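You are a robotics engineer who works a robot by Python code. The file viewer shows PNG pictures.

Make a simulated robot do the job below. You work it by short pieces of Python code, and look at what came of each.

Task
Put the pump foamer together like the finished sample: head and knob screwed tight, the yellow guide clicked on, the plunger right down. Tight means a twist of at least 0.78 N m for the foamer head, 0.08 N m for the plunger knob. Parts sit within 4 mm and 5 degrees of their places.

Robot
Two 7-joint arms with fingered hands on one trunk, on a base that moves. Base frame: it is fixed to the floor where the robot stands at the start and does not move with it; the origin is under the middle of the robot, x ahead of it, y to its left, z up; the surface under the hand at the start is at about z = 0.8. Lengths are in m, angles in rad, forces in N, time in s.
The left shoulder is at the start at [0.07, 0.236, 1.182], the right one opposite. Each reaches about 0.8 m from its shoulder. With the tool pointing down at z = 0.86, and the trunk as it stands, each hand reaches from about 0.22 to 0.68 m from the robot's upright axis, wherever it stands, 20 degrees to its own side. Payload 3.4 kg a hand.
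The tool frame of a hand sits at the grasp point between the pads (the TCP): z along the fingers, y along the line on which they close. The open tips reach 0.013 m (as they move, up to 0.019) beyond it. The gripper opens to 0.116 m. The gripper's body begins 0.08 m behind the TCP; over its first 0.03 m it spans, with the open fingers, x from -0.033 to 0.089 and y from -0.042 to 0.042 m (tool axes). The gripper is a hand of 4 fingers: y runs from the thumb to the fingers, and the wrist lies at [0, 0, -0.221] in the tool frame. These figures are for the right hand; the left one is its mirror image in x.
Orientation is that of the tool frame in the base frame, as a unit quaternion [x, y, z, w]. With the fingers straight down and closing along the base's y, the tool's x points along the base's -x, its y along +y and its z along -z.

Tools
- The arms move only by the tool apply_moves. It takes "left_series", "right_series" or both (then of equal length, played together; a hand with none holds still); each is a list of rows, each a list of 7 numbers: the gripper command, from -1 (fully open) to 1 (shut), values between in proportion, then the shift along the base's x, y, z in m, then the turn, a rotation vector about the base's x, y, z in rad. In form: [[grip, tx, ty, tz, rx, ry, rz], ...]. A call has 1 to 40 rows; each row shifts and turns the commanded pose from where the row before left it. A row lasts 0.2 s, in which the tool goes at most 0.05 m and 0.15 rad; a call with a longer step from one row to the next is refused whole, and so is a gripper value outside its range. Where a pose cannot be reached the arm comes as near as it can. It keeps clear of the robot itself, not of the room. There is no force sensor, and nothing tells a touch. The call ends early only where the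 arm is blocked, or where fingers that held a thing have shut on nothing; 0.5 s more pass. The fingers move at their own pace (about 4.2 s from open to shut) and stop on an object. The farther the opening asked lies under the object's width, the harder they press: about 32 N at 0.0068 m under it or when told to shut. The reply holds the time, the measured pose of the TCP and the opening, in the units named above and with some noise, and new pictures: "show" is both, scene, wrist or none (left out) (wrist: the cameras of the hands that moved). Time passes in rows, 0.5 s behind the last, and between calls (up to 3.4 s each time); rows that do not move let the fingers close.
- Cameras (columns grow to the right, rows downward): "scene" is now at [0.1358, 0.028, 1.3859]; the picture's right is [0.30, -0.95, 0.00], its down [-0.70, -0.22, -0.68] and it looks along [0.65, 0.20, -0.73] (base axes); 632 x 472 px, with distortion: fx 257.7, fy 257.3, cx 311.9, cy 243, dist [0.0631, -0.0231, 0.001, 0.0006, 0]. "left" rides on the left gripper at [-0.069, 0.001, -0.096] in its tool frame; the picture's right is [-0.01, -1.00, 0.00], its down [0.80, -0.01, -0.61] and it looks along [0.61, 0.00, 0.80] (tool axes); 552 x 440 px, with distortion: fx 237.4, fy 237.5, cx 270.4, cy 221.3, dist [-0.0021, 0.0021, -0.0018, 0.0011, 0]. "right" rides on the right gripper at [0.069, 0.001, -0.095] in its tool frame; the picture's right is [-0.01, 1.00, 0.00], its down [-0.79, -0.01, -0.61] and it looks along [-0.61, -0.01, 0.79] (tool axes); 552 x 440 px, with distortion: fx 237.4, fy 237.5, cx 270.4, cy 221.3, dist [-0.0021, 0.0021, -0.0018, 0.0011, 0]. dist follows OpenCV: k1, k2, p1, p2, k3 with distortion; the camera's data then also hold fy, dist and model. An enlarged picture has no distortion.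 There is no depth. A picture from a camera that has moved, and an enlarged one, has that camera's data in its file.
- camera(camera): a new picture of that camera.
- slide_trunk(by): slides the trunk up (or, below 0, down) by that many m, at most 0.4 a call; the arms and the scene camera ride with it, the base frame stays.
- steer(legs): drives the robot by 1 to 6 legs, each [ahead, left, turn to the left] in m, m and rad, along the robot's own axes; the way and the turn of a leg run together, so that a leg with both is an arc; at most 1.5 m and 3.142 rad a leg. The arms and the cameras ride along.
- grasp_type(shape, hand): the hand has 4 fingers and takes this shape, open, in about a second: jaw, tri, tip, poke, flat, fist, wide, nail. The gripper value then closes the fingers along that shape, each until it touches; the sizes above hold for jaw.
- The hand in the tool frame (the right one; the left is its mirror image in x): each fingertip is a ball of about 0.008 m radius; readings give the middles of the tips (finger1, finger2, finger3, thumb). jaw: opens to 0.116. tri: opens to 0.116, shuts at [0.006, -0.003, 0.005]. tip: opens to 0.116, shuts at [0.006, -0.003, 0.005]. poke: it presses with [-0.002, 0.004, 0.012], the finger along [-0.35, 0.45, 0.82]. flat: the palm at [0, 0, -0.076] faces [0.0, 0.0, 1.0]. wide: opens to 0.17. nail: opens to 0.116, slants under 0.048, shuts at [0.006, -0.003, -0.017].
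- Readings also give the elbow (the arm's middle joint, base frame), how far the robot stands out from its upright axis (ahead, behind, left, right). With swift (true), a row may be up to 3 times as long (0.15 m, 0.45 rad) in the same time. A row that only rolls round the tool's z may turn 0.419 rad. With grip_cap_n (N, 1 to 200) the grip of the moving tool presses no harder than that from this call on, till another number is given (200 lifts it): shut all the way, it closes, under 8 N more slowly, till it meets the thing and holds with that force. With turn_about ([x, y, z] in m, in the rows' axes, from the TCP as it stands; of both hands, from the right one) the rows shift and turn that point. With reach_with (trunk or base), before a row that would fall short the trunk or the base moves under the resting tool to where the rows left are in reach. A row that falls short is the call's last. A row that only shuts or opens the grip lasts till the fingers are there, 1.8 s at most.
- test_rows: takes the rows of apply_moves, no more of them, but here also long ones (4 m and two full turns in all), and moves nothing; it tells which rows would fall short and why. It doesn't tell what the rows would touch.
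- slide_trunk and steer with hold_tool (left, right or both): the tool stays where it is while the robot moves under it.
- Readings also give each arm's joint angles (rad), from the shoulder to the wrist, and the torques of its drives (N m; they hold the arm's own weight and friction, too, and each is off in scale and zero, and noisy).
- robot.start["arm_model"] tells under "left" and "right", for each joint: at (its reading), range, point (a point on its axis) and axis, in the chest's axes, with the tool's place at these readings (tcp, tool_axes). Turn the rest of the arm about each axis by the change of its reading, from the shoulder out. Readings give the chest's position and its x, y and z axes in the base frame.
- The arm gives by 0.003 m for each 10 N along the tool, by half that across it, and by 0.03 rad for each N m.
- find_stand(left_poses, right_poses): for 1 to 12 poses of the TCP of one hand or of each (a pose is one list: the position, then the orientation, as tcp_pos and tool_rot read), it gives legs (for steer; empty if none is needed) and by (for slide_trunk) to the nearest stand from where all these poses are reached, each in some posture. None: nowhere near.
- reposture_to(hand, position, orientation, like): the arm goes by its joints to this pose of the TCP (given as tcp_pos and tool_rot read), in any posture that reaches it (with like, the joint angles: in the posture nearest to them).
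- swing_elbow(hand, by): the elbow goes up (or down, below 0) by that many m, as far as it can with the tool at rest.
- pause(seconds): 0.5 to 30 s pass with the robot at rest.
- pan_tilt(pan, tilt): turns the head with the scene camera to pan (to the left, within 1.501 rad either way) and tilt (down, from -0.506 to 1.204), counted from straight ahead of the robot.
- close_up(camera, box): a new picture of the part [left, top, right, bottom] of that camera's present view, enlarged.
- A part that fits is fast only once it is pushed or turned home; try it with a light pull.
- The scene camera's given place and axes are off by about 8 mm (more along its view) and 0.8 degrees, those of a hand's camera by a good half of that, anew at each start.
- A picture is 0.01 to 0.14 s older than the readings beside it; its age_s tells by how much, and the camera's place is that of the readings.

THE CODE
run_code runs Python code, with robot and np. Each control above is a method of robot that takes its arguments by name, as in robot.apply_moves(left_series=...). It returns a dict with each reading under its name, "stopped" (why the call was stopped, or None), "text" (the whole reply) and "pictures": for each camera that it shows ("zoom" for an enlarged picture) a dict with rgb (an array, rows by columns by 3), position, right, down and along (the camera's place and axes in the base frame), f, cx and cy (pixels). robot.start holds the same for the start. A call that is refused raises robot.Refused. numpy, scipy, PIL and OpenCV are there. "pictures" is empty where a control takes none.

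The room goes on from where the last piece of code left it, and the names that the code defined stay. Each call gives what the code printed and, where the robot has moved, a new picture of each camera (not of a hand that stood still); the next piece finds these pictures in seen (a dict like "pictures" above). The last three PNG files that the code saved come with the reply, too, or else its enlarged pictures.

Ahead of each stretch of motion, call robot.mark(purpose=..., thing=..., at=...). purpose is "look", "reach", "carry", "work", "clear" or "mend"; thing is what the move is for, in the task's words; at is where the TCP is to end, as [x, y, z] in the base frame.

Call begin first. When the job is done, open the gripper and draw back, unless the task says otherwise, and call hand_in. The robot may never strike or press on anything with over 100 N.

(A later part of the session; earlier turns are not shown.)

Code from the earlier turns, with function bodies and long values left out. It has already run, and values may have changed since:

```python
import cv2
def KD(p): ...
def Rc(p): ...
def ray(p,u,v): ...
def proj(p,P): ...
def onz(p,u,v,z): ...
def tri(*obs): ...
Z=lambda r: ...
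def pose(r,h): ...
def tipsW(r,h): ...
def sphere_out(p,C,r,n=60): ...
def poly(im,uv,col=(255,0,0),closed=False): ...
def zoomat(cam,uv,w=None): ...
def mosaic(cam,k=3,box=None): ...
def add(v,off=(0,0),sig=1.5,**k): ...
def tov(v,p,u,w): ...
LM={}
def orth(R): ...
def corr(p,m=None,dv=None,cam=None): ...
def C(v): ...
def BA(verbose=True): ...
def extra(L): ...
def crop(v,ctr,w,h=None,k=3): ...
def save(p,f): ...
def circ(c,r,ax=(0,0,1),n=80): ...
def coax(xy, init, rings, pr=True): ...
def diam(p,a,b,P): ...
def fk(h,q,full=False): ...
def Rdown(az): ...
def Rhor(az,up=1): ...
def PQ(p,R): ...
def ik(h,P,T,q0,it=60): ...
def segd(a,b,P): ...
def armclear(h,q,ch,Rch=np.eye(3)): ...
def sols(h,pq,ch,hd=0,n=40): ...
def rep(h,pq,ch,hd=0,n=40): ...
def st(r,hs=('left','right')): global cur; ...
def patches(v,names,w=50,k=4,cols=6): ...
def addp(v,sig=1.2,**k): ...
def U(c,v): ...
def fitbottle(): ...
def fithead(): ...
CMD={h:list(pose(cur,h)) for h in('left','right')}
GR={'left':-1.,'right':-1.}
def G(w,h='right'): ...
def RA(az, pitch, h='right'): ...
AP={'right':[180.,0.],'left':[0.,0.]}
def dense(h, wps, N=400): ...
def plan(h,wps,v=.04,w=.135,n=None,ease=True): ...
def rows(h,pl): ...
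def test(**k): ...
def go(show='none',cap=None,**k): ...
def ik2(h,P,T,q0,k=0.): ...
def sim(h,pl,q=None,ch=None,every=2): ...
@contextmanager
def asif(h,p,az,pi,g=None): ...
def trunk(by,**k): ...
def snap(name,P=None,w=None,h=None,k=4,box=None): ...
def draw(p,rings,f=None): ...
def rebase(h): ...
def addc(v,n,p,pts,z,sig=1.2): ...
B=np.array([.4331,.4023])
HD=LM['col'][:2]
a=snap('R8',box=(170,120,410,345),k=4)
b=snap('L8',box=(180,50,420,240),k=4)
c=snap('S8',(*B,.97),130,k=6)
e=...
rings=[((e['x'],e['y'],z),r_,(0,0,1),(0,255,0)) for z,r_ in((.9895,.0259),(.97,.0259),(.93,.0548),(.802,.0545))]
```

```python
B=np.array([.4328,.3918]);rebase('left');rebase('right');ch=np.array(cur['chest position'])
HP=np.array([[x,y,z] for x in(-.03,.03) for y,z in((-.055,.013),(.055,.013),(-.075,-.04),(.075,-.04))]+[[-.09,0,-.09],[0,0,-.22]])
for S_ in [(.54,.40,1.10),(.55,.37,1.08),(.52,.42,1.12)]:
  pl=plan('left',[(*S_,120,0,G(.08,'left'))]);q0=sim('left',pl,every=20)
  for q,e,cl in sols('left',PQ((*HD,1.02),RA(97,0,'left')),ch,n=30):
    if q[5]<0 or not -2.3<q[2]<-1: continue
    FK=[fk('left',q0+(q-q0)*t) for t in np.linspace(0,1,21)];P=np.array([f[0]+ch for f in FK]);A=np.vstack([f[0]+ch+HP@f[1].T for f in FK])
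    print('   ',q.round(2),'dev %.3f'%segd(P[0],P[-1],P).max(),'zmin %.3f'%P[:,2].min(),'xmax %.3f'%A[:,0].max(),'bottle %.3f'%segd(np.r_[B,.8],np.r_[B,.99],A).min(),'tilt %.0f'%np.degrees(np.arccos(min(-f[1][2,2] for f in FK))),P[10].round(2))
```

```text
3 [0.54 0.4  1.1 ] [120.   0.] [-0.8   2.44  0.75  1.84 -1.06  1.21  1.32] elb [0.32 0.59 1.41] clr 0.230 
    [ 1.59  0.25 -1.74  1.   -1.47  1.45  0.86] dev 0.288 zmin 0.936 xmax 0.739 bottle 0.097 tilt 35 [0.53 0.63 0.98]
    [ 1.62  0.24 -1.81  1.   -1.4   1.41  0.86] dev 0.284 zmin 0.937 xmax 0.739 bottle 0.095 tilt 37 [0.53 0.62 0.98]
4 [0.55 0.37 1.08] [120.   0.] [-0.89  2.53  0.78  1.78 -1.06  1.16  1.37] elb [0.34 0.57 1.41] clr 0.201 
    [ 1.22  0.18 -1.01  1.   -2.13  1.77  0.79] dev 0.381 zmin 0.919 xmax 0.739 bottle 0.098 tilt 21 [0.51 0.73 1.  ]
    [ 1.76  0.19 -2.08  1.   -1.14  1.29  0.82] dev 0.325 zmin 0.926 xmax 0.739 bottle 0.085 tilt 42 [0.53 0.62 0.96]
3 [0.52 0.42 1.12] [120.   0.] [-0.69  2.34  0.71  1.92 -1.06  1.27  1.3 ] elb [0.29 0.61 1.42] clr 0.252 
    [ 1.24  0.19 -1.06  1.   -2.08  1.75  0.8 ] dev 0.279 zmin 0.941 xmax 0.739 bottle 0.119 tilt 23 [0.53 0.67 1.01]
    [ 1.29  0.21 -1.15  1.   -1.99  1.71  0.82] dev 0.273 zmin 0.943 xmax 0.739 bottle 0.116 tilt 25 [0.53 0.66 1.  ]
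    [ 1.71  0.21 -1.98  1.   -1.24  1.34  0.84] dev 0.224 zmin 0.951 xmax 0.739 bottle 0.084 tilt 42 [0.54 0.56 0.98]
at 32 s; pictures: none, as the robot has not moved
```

```python
res=[];ends={}
for E in [(*HD,1.02),(*HD,.98),(.62,.36,1.0),(.6,.45,1.0),(.55,.5,1.02),(.55,.42,1.04)]:
    ends[E]=[o[0] for o in sols('left',PQ(E,RA(97,0,'left')),ch,n=50) if o[0][5]>0 and -2.3<o[0][2]<-.3 and o[0][0]>0]
for S_ in [(.44,.41,1.10),(.44,.44,1.12),(.44,.48,1.10),(.46,.5,1.08),(.44,.55,1.08),(.47,.46,1.10)]:
  pl=plan('left',[(*S_,128,0,G(.08,'left'))]);q0=np.array(cur['left_joint angles'])
  for P,T,_,_ in pl:q0,_=ik2('left',P-ch,T,q0)
  for E,qs in ends.items():
   for q in qs:
    FK=[fk('left',q0+(q-q0)*t) for t in np.linspace(0,1,21)];P=np.array([f[0]+ch for f in FK]);A=np.vstack([f[0]+ch+HP@f[1].T for f in FK])
    dev=segd(P[0],P[-1],P).max();sink=min(P[0,2],P[-1,2])-P[:,2].min();bo=min(segd(np.r_[B,.8],np.r_[B,.985],A).min()-.027,segd(np.r_[B,.8],np.r_[B,.93],A).min()-.055)
    L=np.linalg.norm(np.diff(np.vstack([CMD['left'][0],P,[*HD,.95]]),axis=0),axis=1).sum()
    if dev<.185 and sink<.042 and bo>.05: res.append((round(L,3),S_,np.round(E,3),q.round(2),round(dev,3),round(sink,3),round(bo,3),round(np.degrees(np.arccos(min(-f[1][2,2] for f in FK))))))
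res.sort(key=lambda a:a[0])
for x in res[:25]: print(*x)
```

```text
0.546 (0.44, 0.55, 1.08) [0.55 0.5  1.02] [ 1.25  1.11 -1.29  1.77 -1.71  1.59  0.76] 0.018 0.001 0.062 7
0.547 (0.44, 0.55, 1.08) [0.55 0.5  1.02] [ 1.1   1.08 -1.09  1.77 -1.77  1.66  0.75] 0.02 0.0 0.066 6
0.55 (0.44, 0.55, 1.08) [0.55 0.5  1.02] [ 1.45  1.12 -1.53  1.77 -1.63  1.52  0.77] 0.02 0.002 0.053 9
0.552 (0.44, 0.55, 1.08) [0.55 0.5  1.02] [ 0.82  0.96 -0.72  1.77 -1.94  1.83  0.7 ] 0.027 0.0 0.069 4
0.554 (0.44, 0.55, 1.08) [0.55 0.5  1.02] [ 0.77  0.93 -0.65  1.77 -1.98  1.86  0.68] 0.029 0.0 0.069 4
0.555 (0.44, 0.55, 1.08) [0.6  0.45 1.  ] [ 1.27  0.85 -1.32  1.53 -1.77  1.58  0.78] 0.03 0.005 0.05 12
0.557 (0.44, 0.55, 1.08) [0.55 0.5  1.02] [ 0.69  0.85 -0.53  1.77 -2.06  1.93  0.65] 0.032 0.0 0.069 3
0.557 (0.44, 0.55, 1.08) [0.55 0.5  1.02] [ 0.7   0.86 -0.53  1.77 -2.06  1.93  0.65] 0.032 0.0 0.069 3
0.558 (0.44, 0.55, 1.08) [0.6  0.45 1.  ] [ 1.11  0.8  -1.09  1.53 -1.89  1.69  0.75] 0.036 0.004 0.058 10
0.558 (0.44, 0.55, 1.08) [0.6  0.45 1.  ] [ 1.12  0.81 -1.1   1.53 -1.88  1.68  0.75] 0.036 0.004 0.057 10
0.559 (0.44, 0.48, 1.1) [0.55 0.5  1.02] [ 1.45  1.12 -1.53  1.77 -1.63  1.52  0.77] 0.069 0.003 0.06 12
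0.559 (0.44, 0.55, 1.08) [0.6  0.45 1.  ] [ 1.09  0.8  -1.06  1.53 -1.91  1.7   0.74] 0.037 0.004 0.059 9
0.56 (0.44, 0.55, 1.08) [0.62 0.36 1.  ] [ 1.07  0.49 -0.99  1.39 -2.07  1.79  0.83] 0.058 0.013 0.05 12
0.561 (0.44, 0.55, 1.08) [0.55 0.5  1.02] [ 0.63  0.77 -0.41  1.77 -2.16  2.01  0.6 ] 0.036 0.0 0.069 3
0.561 (0.44, 0.55, 1.08) [0.55 0.5  1.02] [ 0.63  0.77 -0.41  1.77 -2.16  2.01  0.6 ] 0.036 0.0 0.069 3
0.564 (0.44, 0.48, 1.1) [0.55 0.5  1.02] [ 1.25  1.11 -1.29  1.77 -1.71  1.59  0.76] 0.075 0.002 0.066 10
0.565 (0.44, 0.55, 1.08) [0.6  0.45 1.  ] [ 0.95  0.73 -0.85  1.53 -2.04  1.8   0.7 ] 0.044 0.003 0.064 8
0.566 (0.44, 0.48, 1.1) [0.6  0.45 1.  ] [ 1.46  0.86 -1.59  1.53 -1.64  1.47  0.79] 0.081 0.01 0.05 19
0.566 (0.44, 0.48, 1.1) [0.6  0.45 1.  ] [ 1.47  0.86 -1.6   1.53 -1.63  1.46  0.79] 0.081 0.01 0.05 19
0.566 (0.44, 0.55, 1.08) [0.6  0.45 1.  ] [ 0.94  0.72 -0.83  1.53 -2.06  1.81  0.7 ] 0.045 0.003 0.065 7
0.569 (0.44, 0.48, 1.1) [0.55 0.5  1.02] [ 1.1   1.08 -1.09  1.77 -1.77  1.66  0.75] 0.079 0.001 0.068 8
0.571 (0.44, 0.55, 1.08) [0.62 0.36 1.  ] [ 0.95  0.41 -0.78  1.39 -2.25  1.89  0.76] 0.068 0.015 0.059 10
0.571 (0.44, 0.55, 1.08) [0.6  0.45 1.  ] [ 0.86  0.65 -0.69  1.53 -2.16  1.88  0.65] 0.05 0.003 0.068 6
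0.572 (0.44, 0.48, 1.1) [0.6  0.45 1.  ] [ 1.31  0.85 -1.38  1.53 -1.74  1.56  0.78] 0.09 0.008 0.056 16
0.574 (0.44, 0.55, 1.08) [0.6  0.45 1.  ] [ 0.82  0.62 -0.63  1.53 -2.22  1.91  0.63] 0.052 0.003 0.07 6
at 32 s; pictures: none, as the robot has not moved
```

```python
def settle(h,az,pitch):
    rebase(h);AP[h]=[az,pitch]
zr=RA(48,90)[:,2]
GR['left']=G(.08,'left')
pl=plan('left',[(.44,.52,1.09,128,0,G(.08,'left'))])
pr=plan('right',[(*(B+.004*zr[:2]),.966,48,90,-1)],n=len(pl))
if test(left=pl,right=pr):
    robot.mark(purpose='reach',thing='foamer head',at=[*HD,.83]);r=go(left=pl,right=pr)
    pq=PQ((.62,.36,1.02),RA(97,0,'left'))
    try:
        r=st(robot.reposture_to(hand='left',position=pq[:3],orientation=pq[3:],like=[1.15,.52,-1.05,1.39,-2.0,1.77,.83]));settle('left',97,0);print(r['text'][:300])
    except robot.Refused as ex: print(ex)
```

```text
test: every row is in reach
t 33.2 stopped: None base [0.0755, 0.1912, 0.004] chest [0.0791, 0.1934, 1.2736]
left [0.4376 0.5183 1.0893] x [ 0.616 -0.787 -0.003] z [-0.004 -0.    -1.   ] w 0.0817 elb [0.1891, 0.6909, 1.336]
    q [-0.194, 1.801, 0.248, 2.231, -1.361, 1.473, 1.365] tau [3.83, 8.11, 4.82, -0.69, 0.16, -0.03, 0.09] clr 0.302
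right [0.4352 0.3934 0.9661] x [0.004 0.002 1.   ] z [ 0.666  0.746 -0.004] w 0.1699 elb [0.0916, -0.0055, 1.0063]
    q [-0.265, -0.073, -0.869, 1.646, 0.101, 0.045, 1.223] tau [1.43, -6.92, -2.47, 5.29, -0.17, 0.87, 0.11] clr 0.076
    err mm [-2.4 -1.7 -0.7] mrad [-0.  4.  1.]
    err mm [-0.3 -1.4  0.1] mrad [-2.  4.  4.]
t 35.7 stopped: None base [0.0755, 0.1912, 0.004] chest [0.0795, 0.1913, 1.2725]
left [0.6206 0.3598 1.0194] x [ 0.124 -0.992  0.001] z [-0.001 -0.001 -1.   ] w 0.0817 elb [0.3799, 0.5402, 1.1861]
    q [1.155, 0.529, -1.054, 1.415, -1.979, 1.791, 0.871] tau [10.69, 1.37, 4.88, 2.88, 0.09, -0.11, 0.1] clr 0.196
right [0.4349 0.3936 0.9661] x [0.003 0.001 1.   ] z [ 0.668  0.744 -0.003] w 0.1699 elb [0.095, -0.0035, 1.0071]
    q [-0.269, -0.073, -0.871, 1.644, 0.099, 0.049, 1.22] tau [2.29, -5.93, -2.55, 5.46, -0.07, 0.75, 0.15] clr 0.077
time_s: 35.7
left_tcp_pos: [0.6206, 0.3598, 1.0194]
left_tool_rot: [0.75, -0.662, 0.0, 0.001]
left_width: 0.0817
left_shape: jaw
left_fingertips: [[-0.0187, 0.0489, 0.0046], [0.0187, 0.0476, 0.0055], [0.0192, -0.0477, 0.0042], [-0.0193, -0.0485, 0.0048]]
left_joint angles: [1.155, 0.529, -1.054, 1.4
at 36 s; pictures: scene, right, left
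```

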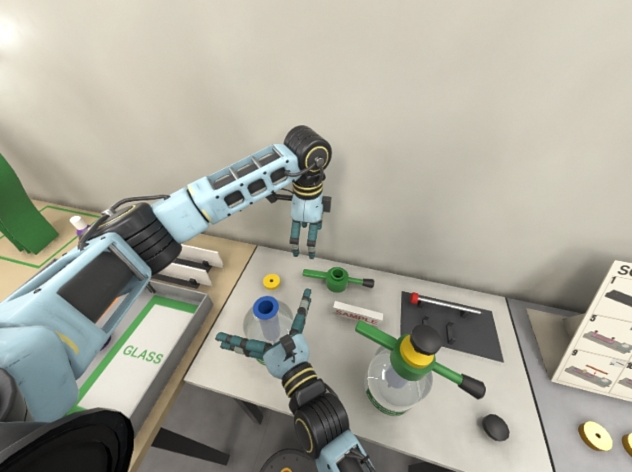

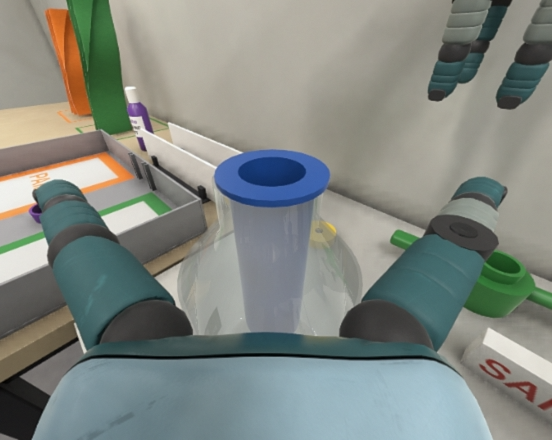

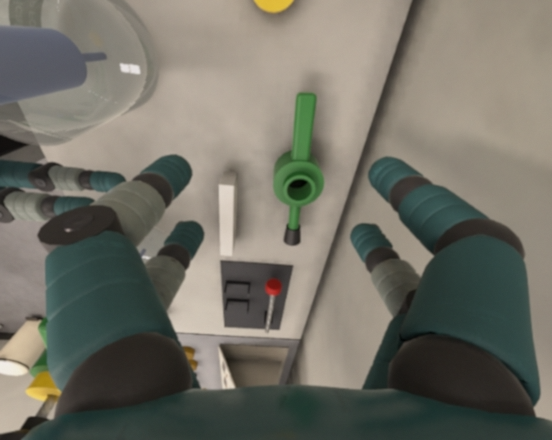

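```python
def armbottle(q,ch,top=.993):
    p,R,pts,ax=fk('left',q,True);pts=pts+ch;P=np.array([[*B,top-.01]])
    return min(segd(pts[1],pts[3],P)[0],segd(pts[3],pts[5],P)[0])-.06-.025
robot.mark(purpose='reach',thing='foamer head',at=[*HD,.828])
r=trunk(-.05);rebase('left');rebase('right')
g=G(.082,'left')
pl=plan('left',[(*HD,.895,97,0,g)],v=.035);q=sim('left',pl);print(armbottle(q,np.array(cur['chest position'])))
pl2=plan('left',[(*HD,.89,97,0,g),(*HD,.828,97,0,g)],v=.03);q=sim('left',pl2);print(armbottle(q,np.array(cur['chest position'])));test(left=pl2)
b=snap('L9',box=(200,30,400,330));save(patches('L9',list(LM)),'a.png');draw(b,[(LM['col'],.0156),(LM['col']-[0,0,.012],.033)],'b.png')
```

```text
t 37.0 stopped: None base [0.0755, 0.1912, 0.004] chest [0.08, 0.191, 1.2234]
left [0.6191 0.3603 0.9707] x [ 0.124 -0.992  0.003] z [ 0.    -0.003 -1.   ] w 0.0817 elb [0.3797, 0.5452, 1.1373]
    q [1.161, 0.534, -1.059, 1.417, -1.972, 1.787, 0.874] tau [10.6, 1.17, 4.63, 2.35, 0.08, -0.13, 0.06] clr 0.179
right [0.4353 0.3943 0.9159] x [0.001 0.001 1.   ] z [ 0.666  0.746 -0.001] w 0.1699 elb [0.0969, -0.0036, 0.957]
    q [-0.267, -0.073, -0.869, 1.644, 0.094, 0.049, 1.227] tau [2.23, -6.4, -2.4, 5.12, -0.12, 0.89, 0.17] clr 0.073
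{'left': array([-1.5,  0.5,  1.3]), 'right': array([-0.2, -0.5, -0.1])}
1 [0.635 0.332 0.942] [97.  0.] [ 1.16  0.42 -1.1   1.26 -2.02  1.72  0.85] elb [0.39 0.51 1.13] clr 0.169 
3 [0.655 0.293 0.904] [97.  0.] [ 1.17  0.23 -1.15  1.   -2.07  1.61  0.8 ] elb [0.4  0.46 1.13] clr 0.156 
4 [0.661 0.284 0.895] [97.  0.] [ 1.17  0.18 -1.16  0.92 -2.08  1.58  0.78] elb [0.4  0.45 1.13] clr 0.147 
0.06223463907289619
1 [0.636 0.329 0.953] [97.  0.] [ 1.18  0.41 -1.1   1.26 -2.01  1.74  0.85] elb [0.39 0.51 1.14] clr 0.171 
3 [0.655 0.293 0.919] [97.  0.] [ 1.19  0.24 -1.14  1.02 -2.06  1.64  0.81] elb [0.4  0.47 1.13] clr 0.163 
5 [0.661 0.284 0.868] [97.  0.] [ 1.14  0.16 -1.18  0.86 -2.1   1.52  0.75] elb [0.4  0.44 1.12] clr 0.134 
7 [0.661 0.284 0.828] [97.  0.] [ 1.1   0.1  -1.2   0.72 -2.11  1.42  0.7 ] elb [0.4  0.43 1.11] clr 0.116 
0.031059222448268246
test: every row is in reach
at 37 s; pictures: scene, right, left, a.png, b.png
```

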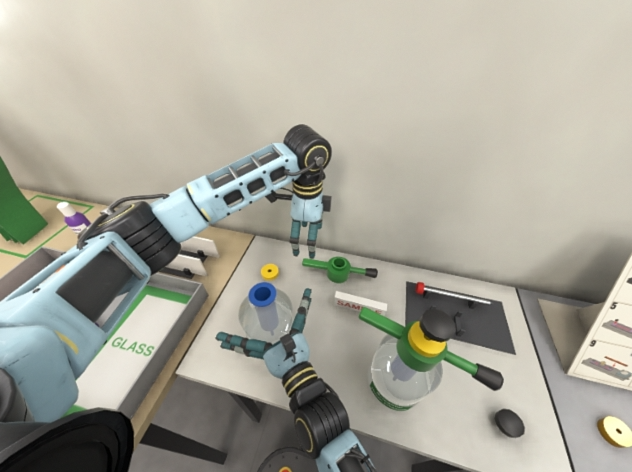

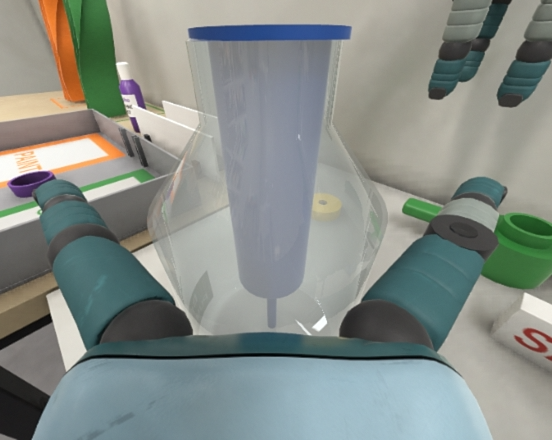

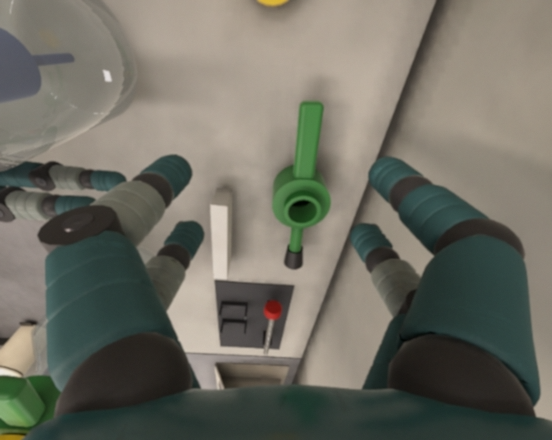

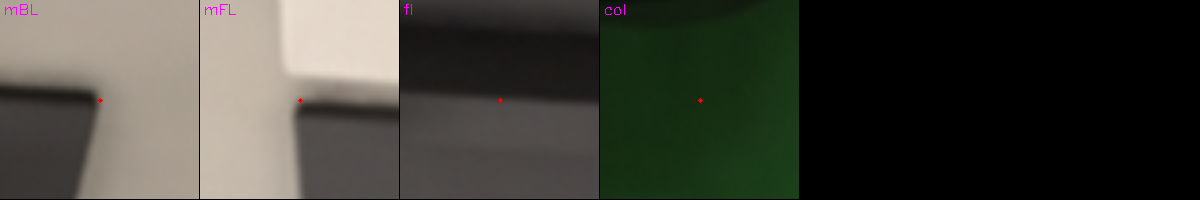

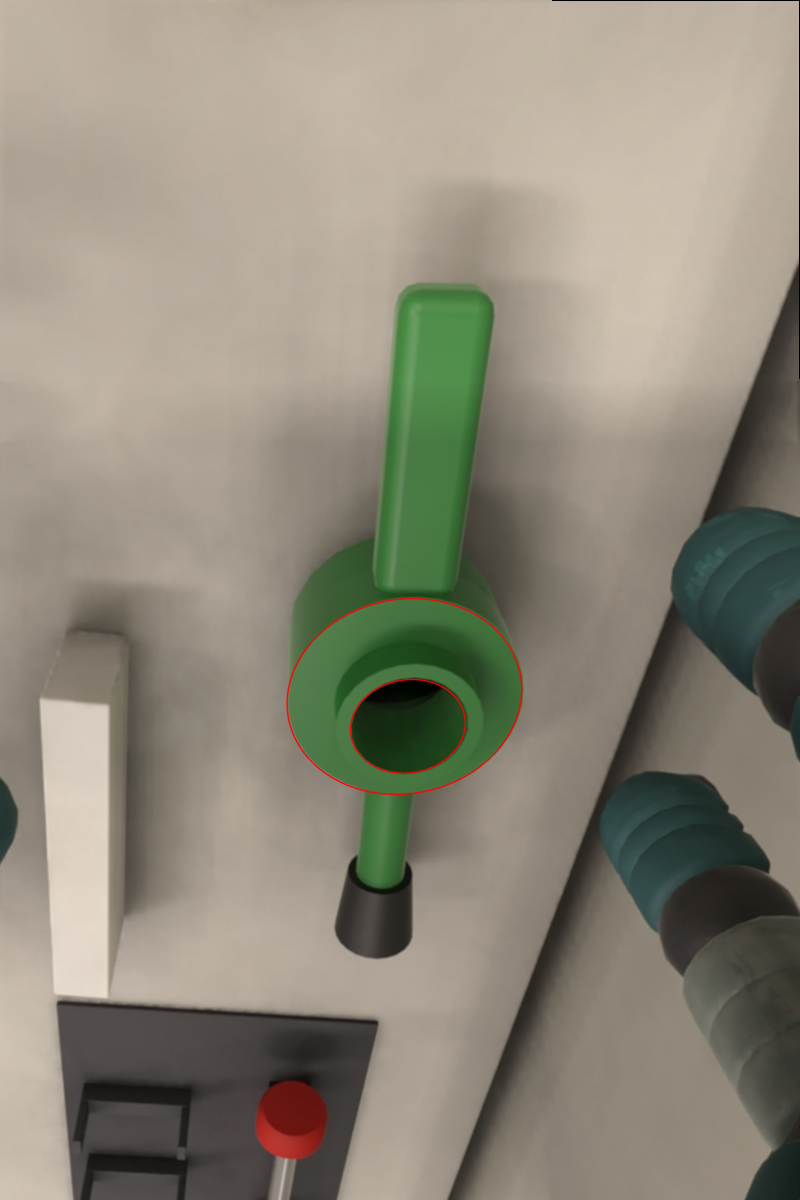

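```python
pl=plan('left',[(HD[0]-.004,HD[1]+.008,.915,98,0,g),(*HD,.872,98,0,g)],v=.03)
pr=plan('right',[(*(B+.004*zr[:2]),.876,48,90,G(.13))],n=len(pl))
pr=[(P,T,G(.125),ap) for P,T,_,ap in pr]
if test(left=pl,right=pr):
    robot.mark(purpose='reach',thing='foamer head',at=[*HD,.828]);r=go(left=pl,right=pr);print(armbottle(r['left_joint angles'],np.array(r['chest position'])),r['right_fingertips'])
```

```text
test: every row is in reach
t 38.7 stopped: None base [0.0755, 0.1912, 0.004] chest [0.0804, 0.1905, 1.2235]
left [0.6609 0.2819 0.8704] x [ 0.134 -0.991 -0.003] z [-0.003  0.003 -1.   ] w 0.0829 elb [0.4054, 0.4444, 1.1248]
    q [1.15, 0.157, -1.187, 0.866, -2.086, 1.527, 0.773] tau [11.93, 0.01, 3.1, 2.98, 0.03, -0.08, 0.11] clr 0.135
right [0.4366 0.395  0.8739] x [0.004 0.    1.   ] z [ 0.667  0.745 -0.003] w 0.1269 elb [0.1072, -0.0045, 0.9541]
    q [-0.216, -0.07, -0.878, 1.484, 0.117, 0.18, 1.246] tau [1.96, -6.32, -2.14, 5.65, -0.1, 0.75, 0.13] clr 0.074
    err mm [ 0.2 -1.7 -1.6] mrad [ 3.  3. -5.]
    err mm [ 1.1  0.2 -2.1] mrad [-0.  4.  3.]
0.05174740913588163 [[0.0193, 0.0717, 0.0017], [-0.0186, 0.071, 0.0015], [-0.0194, -0.0696, 0.002], [0.0195, -0.0704, 0.0019]]
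at 39 s; pictures: scene, right, left
```

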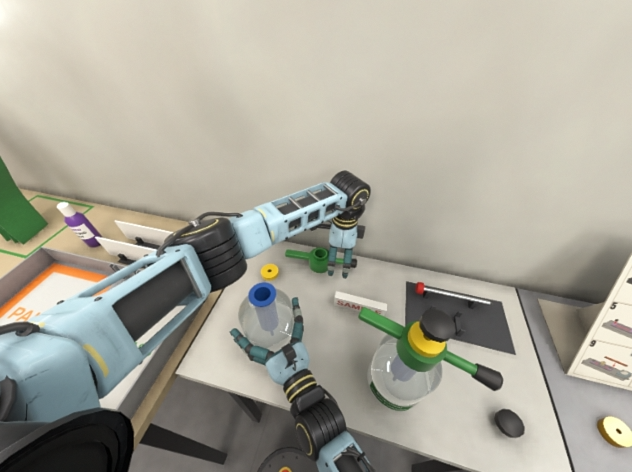

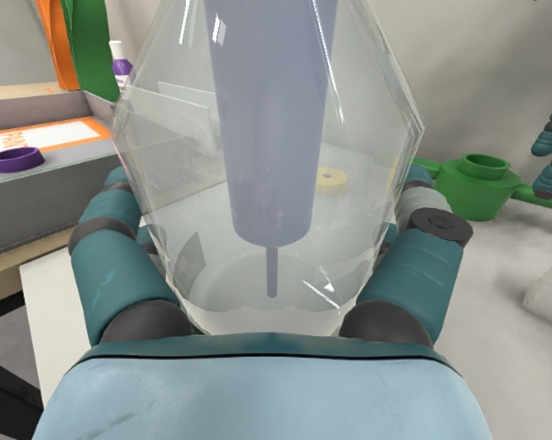

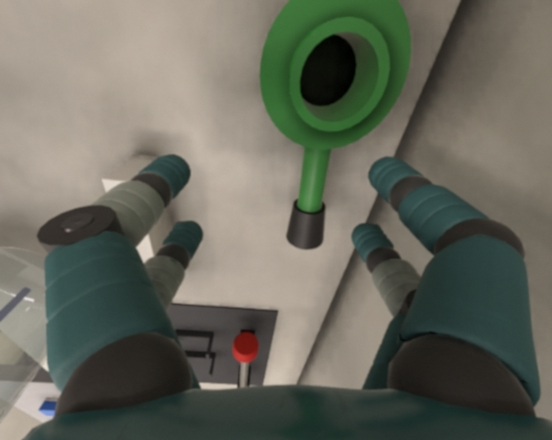

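```python
b=snap('L10',box=(220,0,440,270));c=snap('S10',(.66,.33,.84),130,90,k=6);a=snap('R10',box=(400,120,552,240),k=6)
save(b,'a.png');save(c,'b.png');save(a,'c.png')
```

```text
at 39 s; pictures: a.png, b.png, c.png
```

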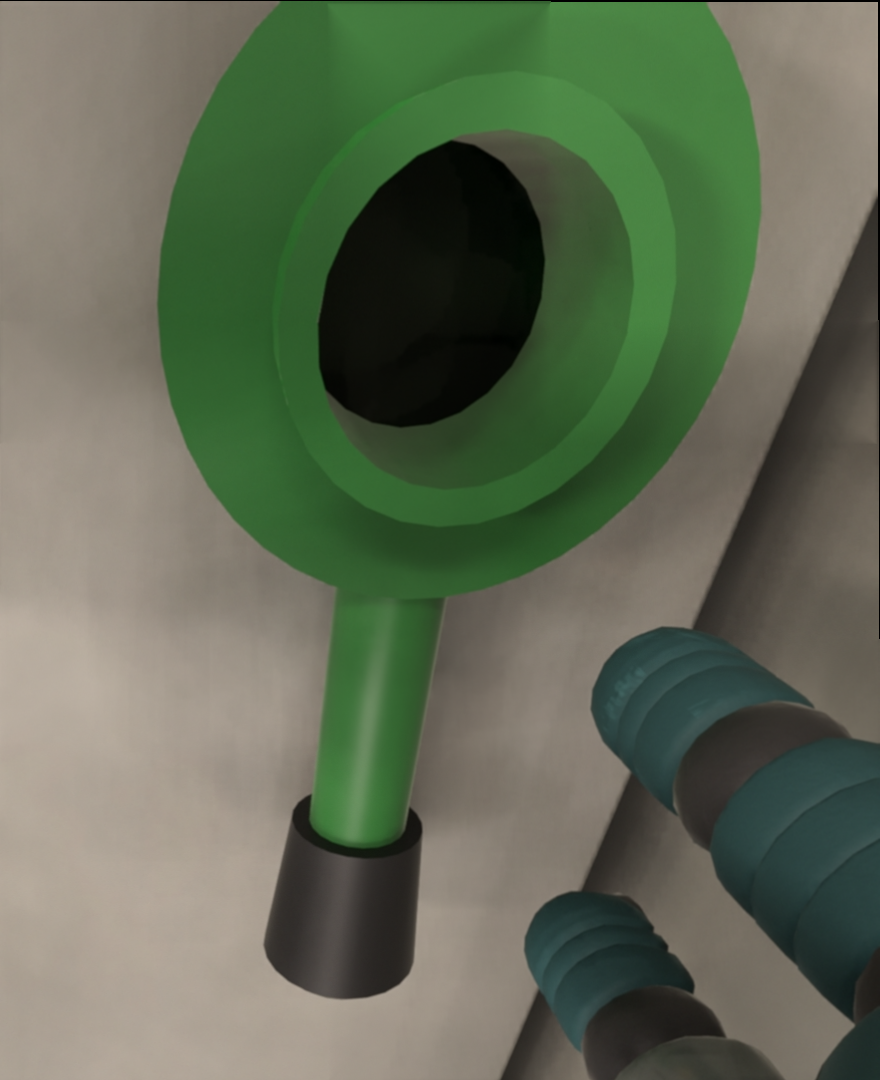

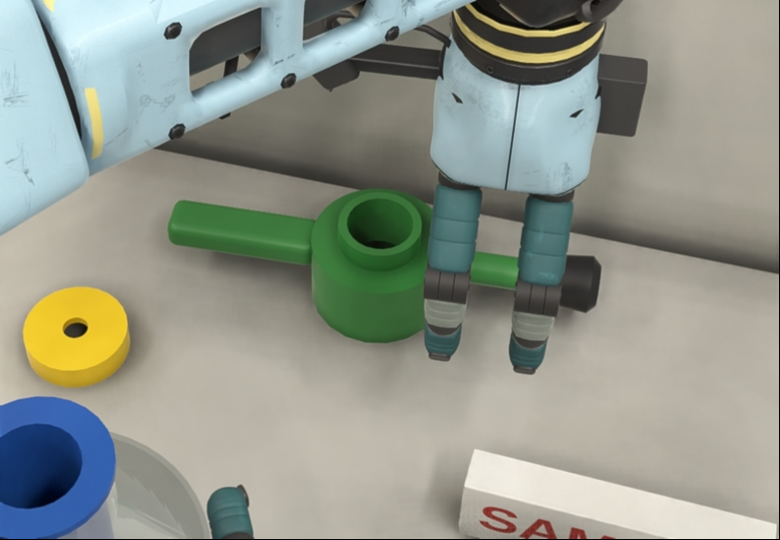

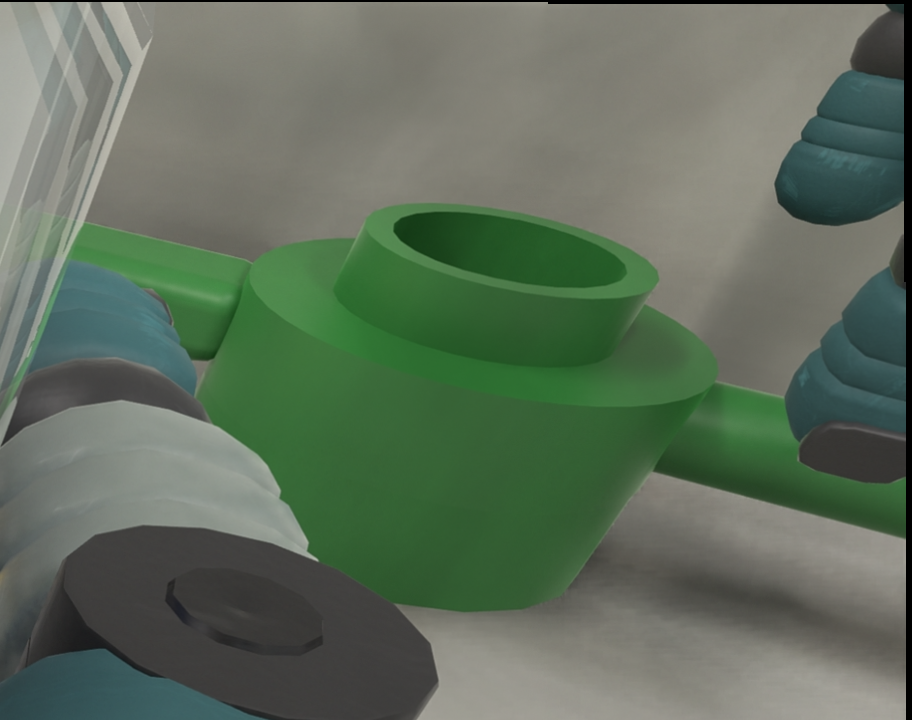

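```python
d=coax((.68,.34),dict(z=.851,r=.0156),[('z','r',b,[(318,335),(365,210),(505,130),(587,160),(634,285),(570,425),(450,490),(360,452)]),('z','r',c,[(347,225),(383,198),(413,222),(378,249)]),('z','r',a,[(394,226),(445,211),(627,270),(575,287)])])
print(onz(b,358,815,.831),onz(c,596,283,.831),onz(c,174,217,.838))
e=onz(c,174,217,.838)-onz(c,596,283,.831);print(np.degrees(np.arctan2(e[1],e[0])));e=np.r_[d['x'],d['y'],0]-onz(b,358,815,.831);print(np.degrees(np.arctan2(e[1],e[0])))
print('guide',onz(c,76,328,.8128))
```

```text
{'x': 0.6784, 'y': 0.3408, 'z': 0.8518, 'r': 0.0159} rms mm 0.77
[0.6873 0.2673 0.831 ] [0.6898 0.2371 0.831 ] [0.662 0.443 0.838]
97.69890351040655
96.9238310500363
guide [0.6015 0.4719 0.8128]
at 39 s; pictures: none, as the robot has not moved
```

```python
from scipy.ndimage import gaussian_filter
e=LM['tBL']-LM['tBR'];e/=np.linalg.norm(e);nrm=np.array([e[1],-e[0],0])
def wallimg(p,off,y0,y1,z0,z1):
    ys,zs=np.meshgrid(np.arange(y0,y1,.002),np.arange(z0,z1,.002))
    P=LM['tBR']+off*nrm+(ys-LM['tBR'][1])[...,None]*e;P[...,2]=zs
    uv=proj(p,P.reshape(-1,3)).reshape(*ys.shape,2).astype(np.float32)
    g_=np.log(cv2.remap(p['g'],uv[...,0],uv[...,1],cv2.INTER_LINEAR)+1)
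    return gaussian_filter(g_,1.5)-gaussian_filter(g_,8)
def gray(p):
    q=dict(p);q['g']=gaussian_filter(p['rgb'].mean(2).astype(np.float32),1);return q
pa,pb=gray(C('S0')),gray(C('S1'));pw=gray(snap('L10w',box=(440,0,552,200),k=2))
for off in np.arange(-.01,.075,.005):
    A_,B_=wallimg(pa,off,.3,.62,.82,.93),wallimg(pb,off,.3,.62,.82,.93)
    print(round(off,3),round(np.corrcoef(A_.ravel(),B_.ravel())[0,1],3),round(np.corrcoef(np.diff(A_,axis=1).ravel(),np.diff(B_,axis=1).ravel())[0,1],3))
# knuckle extent from the left camera
pL=corr(seen['left'],cam='left');p,R=pose(cur,'left')
for uv in[(38,236),(80,220)]:
    o,dd=ray(pL,*uv);o=R.T@(o-p);dd=R.T@dd;print(o+dd*(-.031-o[0])/dd[0])
```

```text
-0.01 0.921 0.082
-0.005 0.688 0.076
0.0 0.515 0.042
0.005 0.383 0.029
0.01 0.114 0.016
0.015 0.048 0.027
0.02 -0.003 0.026
0.025 -0.053 0.024
0.03 -0.08 0.003
0.035 -0.071 0.021
0.04 -0.061 -0.003
0.045 -0.054 -0.018
0.05 -0.038 -0.017
0.055 -0.029 0.003
0.06 -0.038 -0.022
0.065 -0.041 -0.021
0.07 -0.036 -0.022
[-0.031   0.0569 -0.0524]
[-0.031   0.0511 -0.0459]
at 39 s; pictures: 316_zoom.png
```

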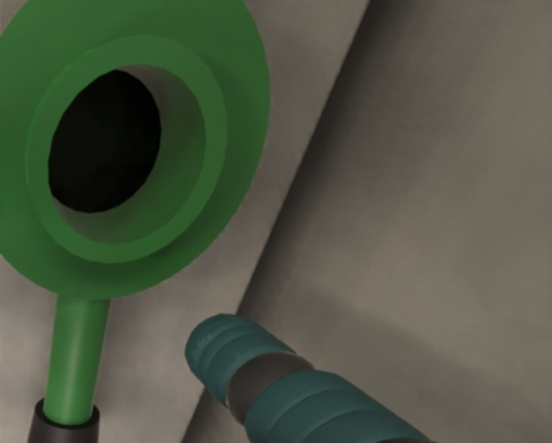

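```python
pc=gray(snap('S10w',box=(150,0,632,300),k=2));pr0,pr1=gray(C('R0')),gray(C('R1'))
def ncc(A_,B_): return round(np.corrcoef(A_[12:-12,12:-12].ravel(),B_[12:-12,12:-12].ravel())[0,1],3)
for off in np.arange(-.01,.1,.005):
    print(round(off,3),ncc(wallimg(pa,off,.3,.7,1.15,1.3),wallimg(pc,off,.3,.7,1.15,1.3)),ncc(wallimg(pr0,off,-.13,.13,.84,1.0),wallimg(pc,off,-.13,.13,.84,1.0)),ncc(wallimg(pr1,off,.12,.3,.88,1.04),wallimg(pa,off,.12,.3,.88,1.04)))
save(np.hstack([np.clip(128+8000*wallimg(p_,.02,-.13,.13,.84,1.0),0,255).astype(np.uint8) for p_ in(pr0,pc)]).repeat(3,0).repeat(3,1),'a.png')
```

```text
-0.01 0.526 0.342 -0.142
-0.005 0.538 0.19 -0.031
0.0 0.547 0.116 -0.026
numpy/lib/_function_base_impl.py:3065: RuntimeWarning: invalid value encountered in divide
  c /= stddev[:, None]
numpy/lib/_function_base_impl.py:3066: RuntimeWarning: invalid value encountered in divide
  c /= stddev[None, :]
0.005 0.552 0.127 nan
0.01 0.555 0.175 nan
0.015 0.551 0.233 nan
0.02 0.54 0.272 nan
0.025 0.526 0.283 nan
0.03 0.508 0.271 nan
0.035 0.487 0.242 nan
0.04 0.459 0.205 nan
0.045 0.429 0.166 nan
0.05 0.396 0.137 nan
0.055 0.358 0.117 nan
0.06 0.321 0.105 nan
0.065 0.278 0.1 nan
0.07 0.243 0.098 nan
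0.075 0.216 0.095 nan
0.08 0.191 0.037 nan
0.085 0.171 -0.042 nan
0.09 0.153 -0.083 nan
0.095 0.142 -0.079 nan
at 39 s; pictures: a.png
```

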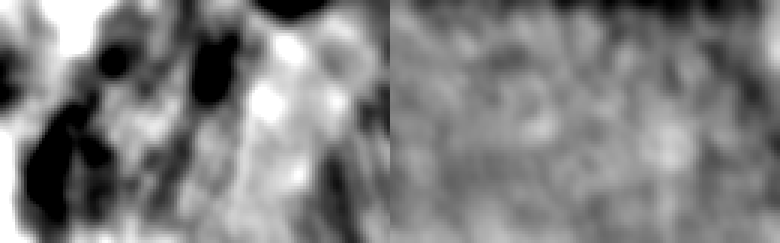

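```python
HD=np.array([.6782,.3408]);rebase('left');rebase('right');g=G(.072,'left');GR['left']=g
pl=plan('left',[(HD[0]-.001,HD[1]-.004,.866,97.3,0,g),(*HD,.85,97.3,0,g),(*HD,.828,97.3,0,g)],v=.02)
P,T=CMD['right'];pr=[(P,T,G(.095),AP['right'])]*len(pl)
q=sim('left',pl,every=20);cl=armbottle(q,np.array(cur['chest position']));print(cl,len(pl))
if cl>.02 and test(left=pl,right=pr):
    robot.mark(purpose='reach',thing='foamer head',at=[*HD,.828]);r=go(left=pl,right=pr,cap=200);print(armbottle(r['left_joint angles'],np.array(r['chest position'])),r['right_fingertips'])
    b=snap('L11',box=(170,100,390,320));p,R=pose(cur,'left');draw(b,[((*p[:2],.8515),.0156),((*p[:2],.8395),.033)],'a.png')
```

```text
5 [0.678 0.341 0.828] [97.  0.] [ 1.12  0.17 -1.18  0.66 -2.08  1.4   0.57] elb [0.4  0.45 1.11] clr 0.154 
0.04014367847437033 6
test: every row is in reach
t 40.5 stopped: None base [0.0755, 0.1912, 0.004] chest [0.0803, 0.1907, 1.2235]
left [0.6793 0.3422 0.828 ] x [ 0.134 -0.991 -0.003] z [-0.     0.003 -1.   ] w 0.0733 elb [0.3984, 0.4477, 1.1179]
    q [1.126, 0.176, -1.19, 0.668, -2.07, 1.401, 0.585] tau [12.86, -0.03, 2.41, 2.66, 0.15, -0.1, 0.07] clr 0.154
right [0.4364 0.395  0.874 ] x [0.003 0.003 1.   ] z [ 0.667  0.745 -0.004] w 0.1048 elb [0.1072, -0.0045, 0.9541]
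    q [-0.216, -0.07, -0.878, 1.485, 0.117, 0.176, 1.244] tau [2.67, -6.29, -2.29, 5.29, -0.12, 0.86, 0.16] clr 0.074
    err mm [1.1 1.4 0. ] mrad [3. 0. 7.]
    err mm [-0.2  0.   0.1] mrad [-3. -1.  0.]
0.04128476670891753 [[0.0184, 0.0602, 0.0042], [-0.0191, 0.0601, 0.0051], [-0.019, -0.0594, 0.0052], [0.0191, -0.0597, 0.0045]]
at 41 s; pictures: scene, right, left, a.png
```

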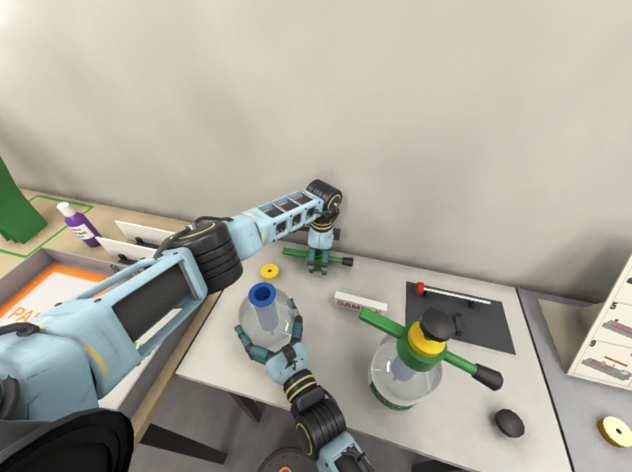

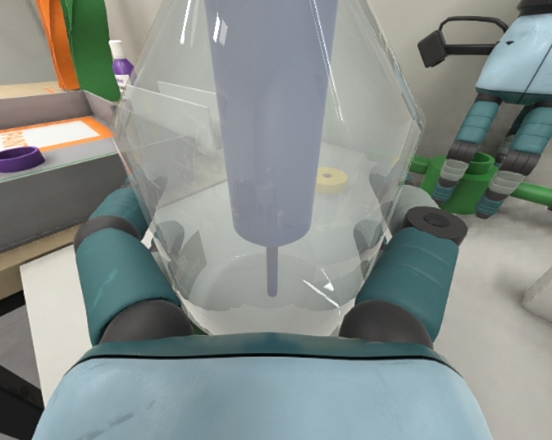

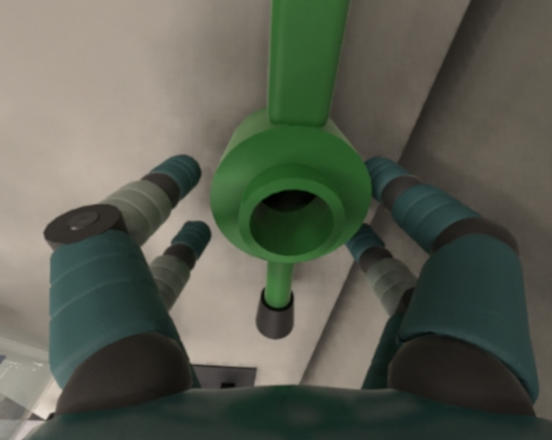

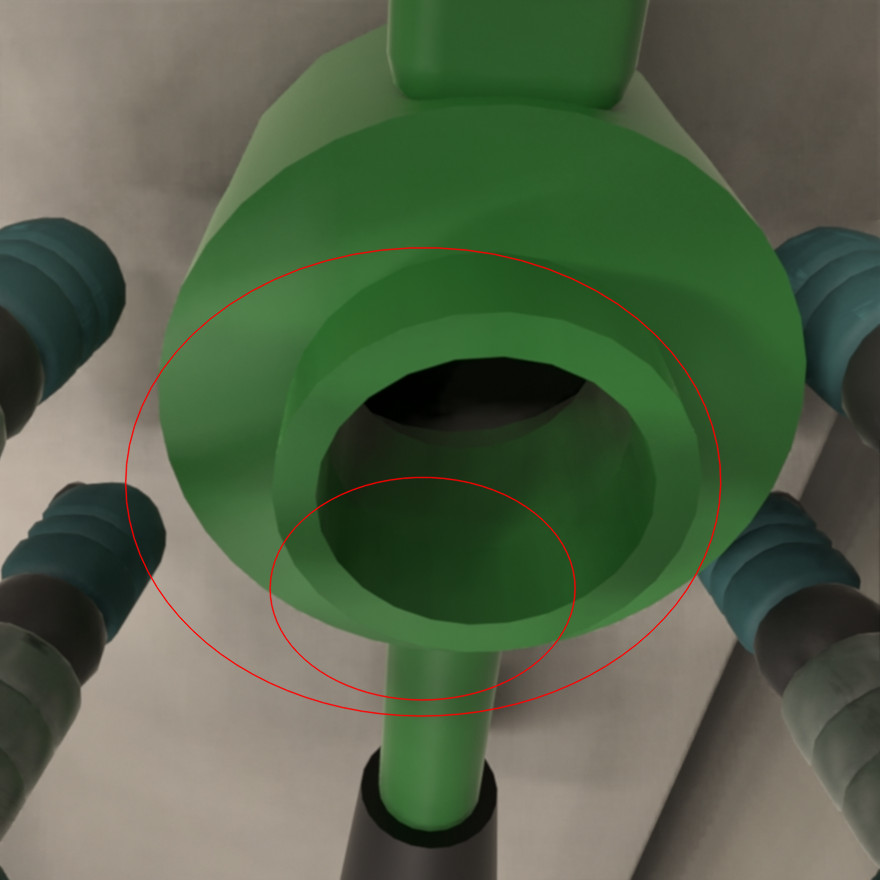

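```python
d=coax((.68,.35),dict(r=.0156,R=.033),[(.8515,'r',b,[(317,497),(362,402),(502,357),(586,379),(656,490),(600,590),(478,624),(370,590)]),(.8395,'R',b,[(158,400),(806,365),(300,160),(700,172),(250,560)])])
print(d['x']-p[0],d['y']-p[1])
c=snap('S11',(.66,.33,.84),130,90,k=6);draw(c,[((d['x'],d['y'],.8395),.033),((d['x'],d['y'],.7995),.033)],'a.png')
with asif('left',p,97.3,0):
    pl=plan('left',[(d['x'],d['y'],.828,97.3,0,g)],v=.01);q=sim('left',pl);test(left=pl)
```

```text
{'x': 0.6834, 'y': 0.3555, 'r': 0.016, 'R': 0.0328} rms mm 0.38
0.0040999999999999925 0.013299999999999979
1 [0.682 0.352 0.828] [97.  0.] [ 1.13  0.18 -1.18  0.62 -2.06  1.39  0.54] elb [0.4  0.45 1.12] clr 0.160 
2 [0.683 0.356 0.828] [97.  0.] [ 1.13  0.18 -1.18  0.61 -2.06  1.39  0.53] elb [0.4  0.45 1.12] clr 0.162 
test: every row is in reach
at 41 s; pictures: scene, a.png
```

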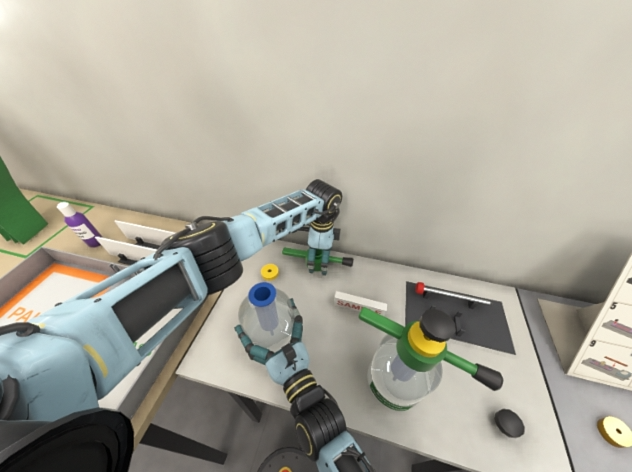

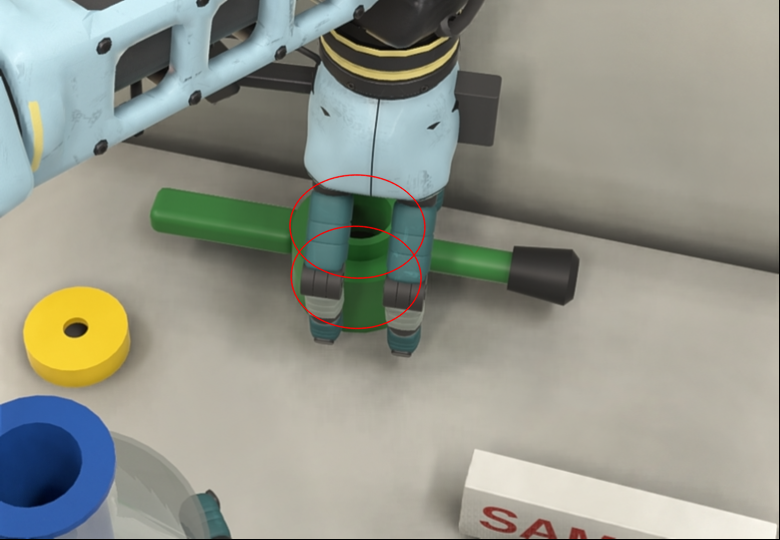

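```python
rebase('left');HD=np.array([.6822,.355]);g=G(.04,'left');GR['left']=G(.068,'left')
pl=plan('left',[(*HD,.828,97.3,0,G(.068,'left'))],n=2);pl+=[(pl[-1][0],pl[-1][1],g,pl[-1][3])]*3
robot.mark(purpose='reach',thing='foamer head',at=[*HD,.828]);r=go(left=pl);print(r['left_fingertips'])
b=snap('L12',box=(170,100,390,320));p,R=pose(cur,'left');draw(b,[((*p[:2],.8515),.0156),((*p[:2],.8395),.033)],'a.png')
```

```text
t 42.9 stopped: None base [0.0755, 0.1912, 0.004] chest [0.0805, 0.1907, 1.2235]
left [0.6824 0.3542 0.8268] x [ 0.127 -0.992 -0.002] z [-0.004  0.001 -1.   ] w 0.049 elb [0.4012, 0.4546, 1.1161]
    q [1.129, 0.19, -1.187, 0.653, -2.061, 1.398, 0.546] tau [13.54, -0.43, 2.95, 2.69, 0.15, 0.04, 0.04] clr 0.161
    err mm [ 0.2 -0.8 -1.2] mrad [ 1.  4. -0.]
[[-0.019, 0.0345, 0.0054], [0.0189, 0.0286, 0.0036], [0.0197, -0.0271, 0.0041], [-0.0191, -0.0328, 0.0039]]
at 43 s; pictures: scene, left, a.png
```

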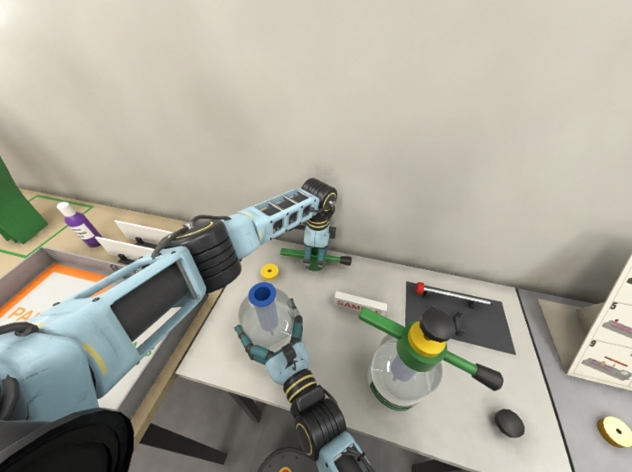

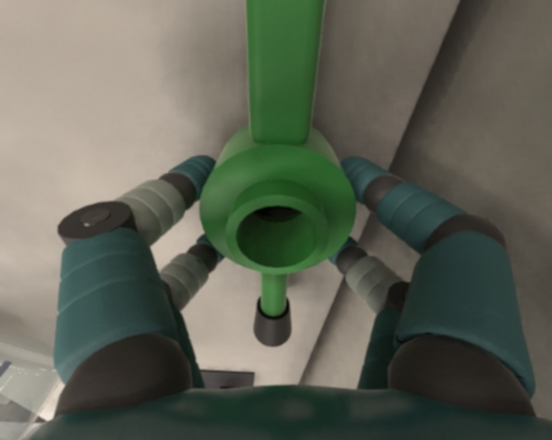

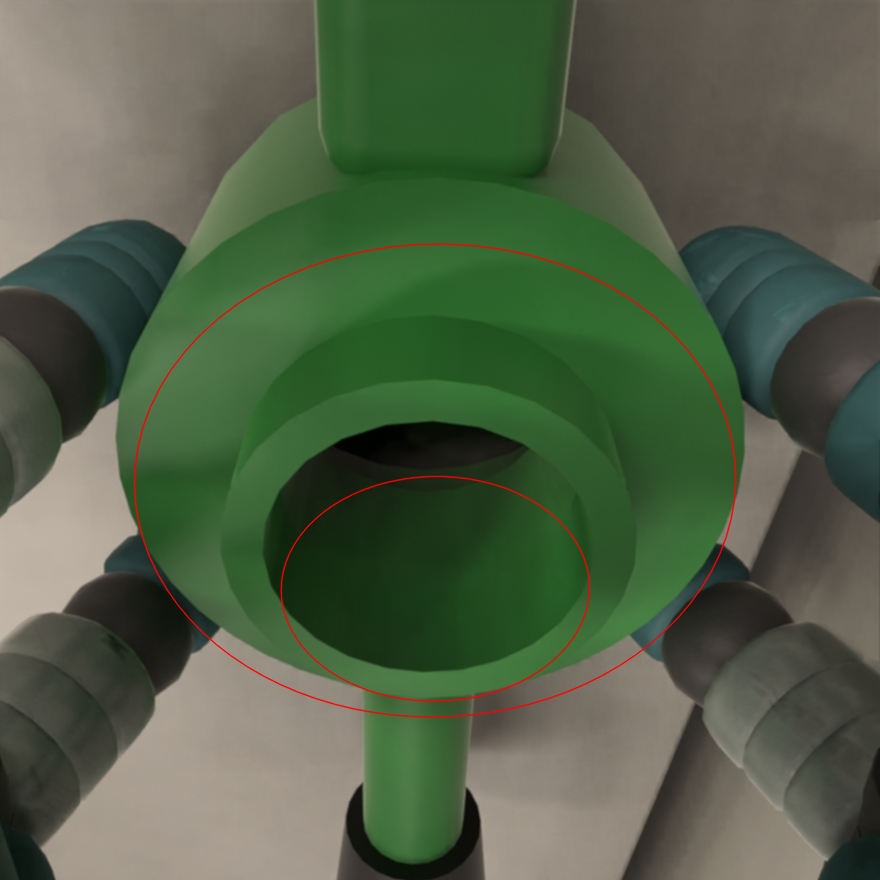

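```python
c=snap('S12',(*B,.94),100,k=6);cS12=c;a=snap('R12',box=(100,0,440,330),k=3);aR12=a
rings=[((*B,z),r_,(0,0,1),(0,255,0)) for z,r_ in((.9925,.0259),(.9925,.0155),(.93,.0548),(.802,.0545))]
draw(c,rings,'b.png');draw(a,rings[2:],'c.png')
rebase('left');g=GR['left']
pl=plan('left',[(.676,.356,.88,97.3,0,g),(.60,.37,1.02,118,0,g),(.50,.385,1.055,158,0,g),(B[0]+.005,B[1],1.05,183,0,g)],v=.04)
q=sim('left',pl,every=3)
if test(left=pl):
    robot.mark(purpose='carry',thing='foamer head',at=[B[0],B[1],1.005]);r=go(left=pl);print(r['left_fingertips'],r['right_tcp_pos'],r['right_fingertips'])
    b=snap('L13',box=(170,40,390,320));draw(b,rings,'a.png')
```

```text
2 [0.662 0.359 0.923] [100.   0.] [ 1.19  0.4  -1.13  1.08 -2.01  1.64  0.76] elb [0.4  0.51 1.14] clr 0.205 
5 [0.601 0.37  1.019] [118.   0.] [ 1.2   0.59 -1.    1.53 -1.91  1.9   1.28] elb [0.38 0.56 1.15] clr 0.192 
8 [0.541 0.379 1.048] [141.   0.] [ 1.14  0.72 -0.89  1.83 -1.81  2.01  1.83] elb [0.36 0.59 1.15] clr 0.183 
11 [0.486 0.387 1.055] [164.   0.] [ 1.1   0.86 -0.86  2.08 -1.69  2.01  2.37] elb [0.33 0.62 1.15] clr 0.177 
14 [0.438 0.392 1.05 ] [183.   0.] [ 1.02  0.96 -0.8   2.28 -1.62  1.99  2.8 ] elb [0.31 0.64 1.15] clr 0.174 
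test: every row is in reach
t 47.1 stopped: None base [0.0755, 0.1912, 0.004] chest [0.0796, 0.1914, 1.2236]
left [0.4369 0.394  1.0517] x [0.999 0.05  0.002] z [ 0.002  0.004 -1.   ] w 0.049 elb [0.298, 0.6569, 1.2012]
    q [1.36, 1.082, -1.166, 2.285, -1.508, 1.803, 2.81] tau [6.3, 0.88, 4.75, -0.14, 0.09, -0.06, 0.03] clr 0.176
    err mm [-0.9  2.2  1.7] mrad [ 4. -2. -2.]
[[-0.019, 0.0345, 0.0054], [0.0189, 0.0286, 0.0036], [0.0197, -0.0271, 0.0041], [-0.0191, -0.0328, 0.0039]] [0.4366, 0.3953, 0.874] [[0.0184, 0.0602, 0.0042], [-0.0191, 0.0601, 0.0051], [-0.019, -0.0594, 0.0052], [0.0191, -0.0597, 0.0045]]
at 47 s; pictures: scene, right, left, b.png, c.png, a.png
```

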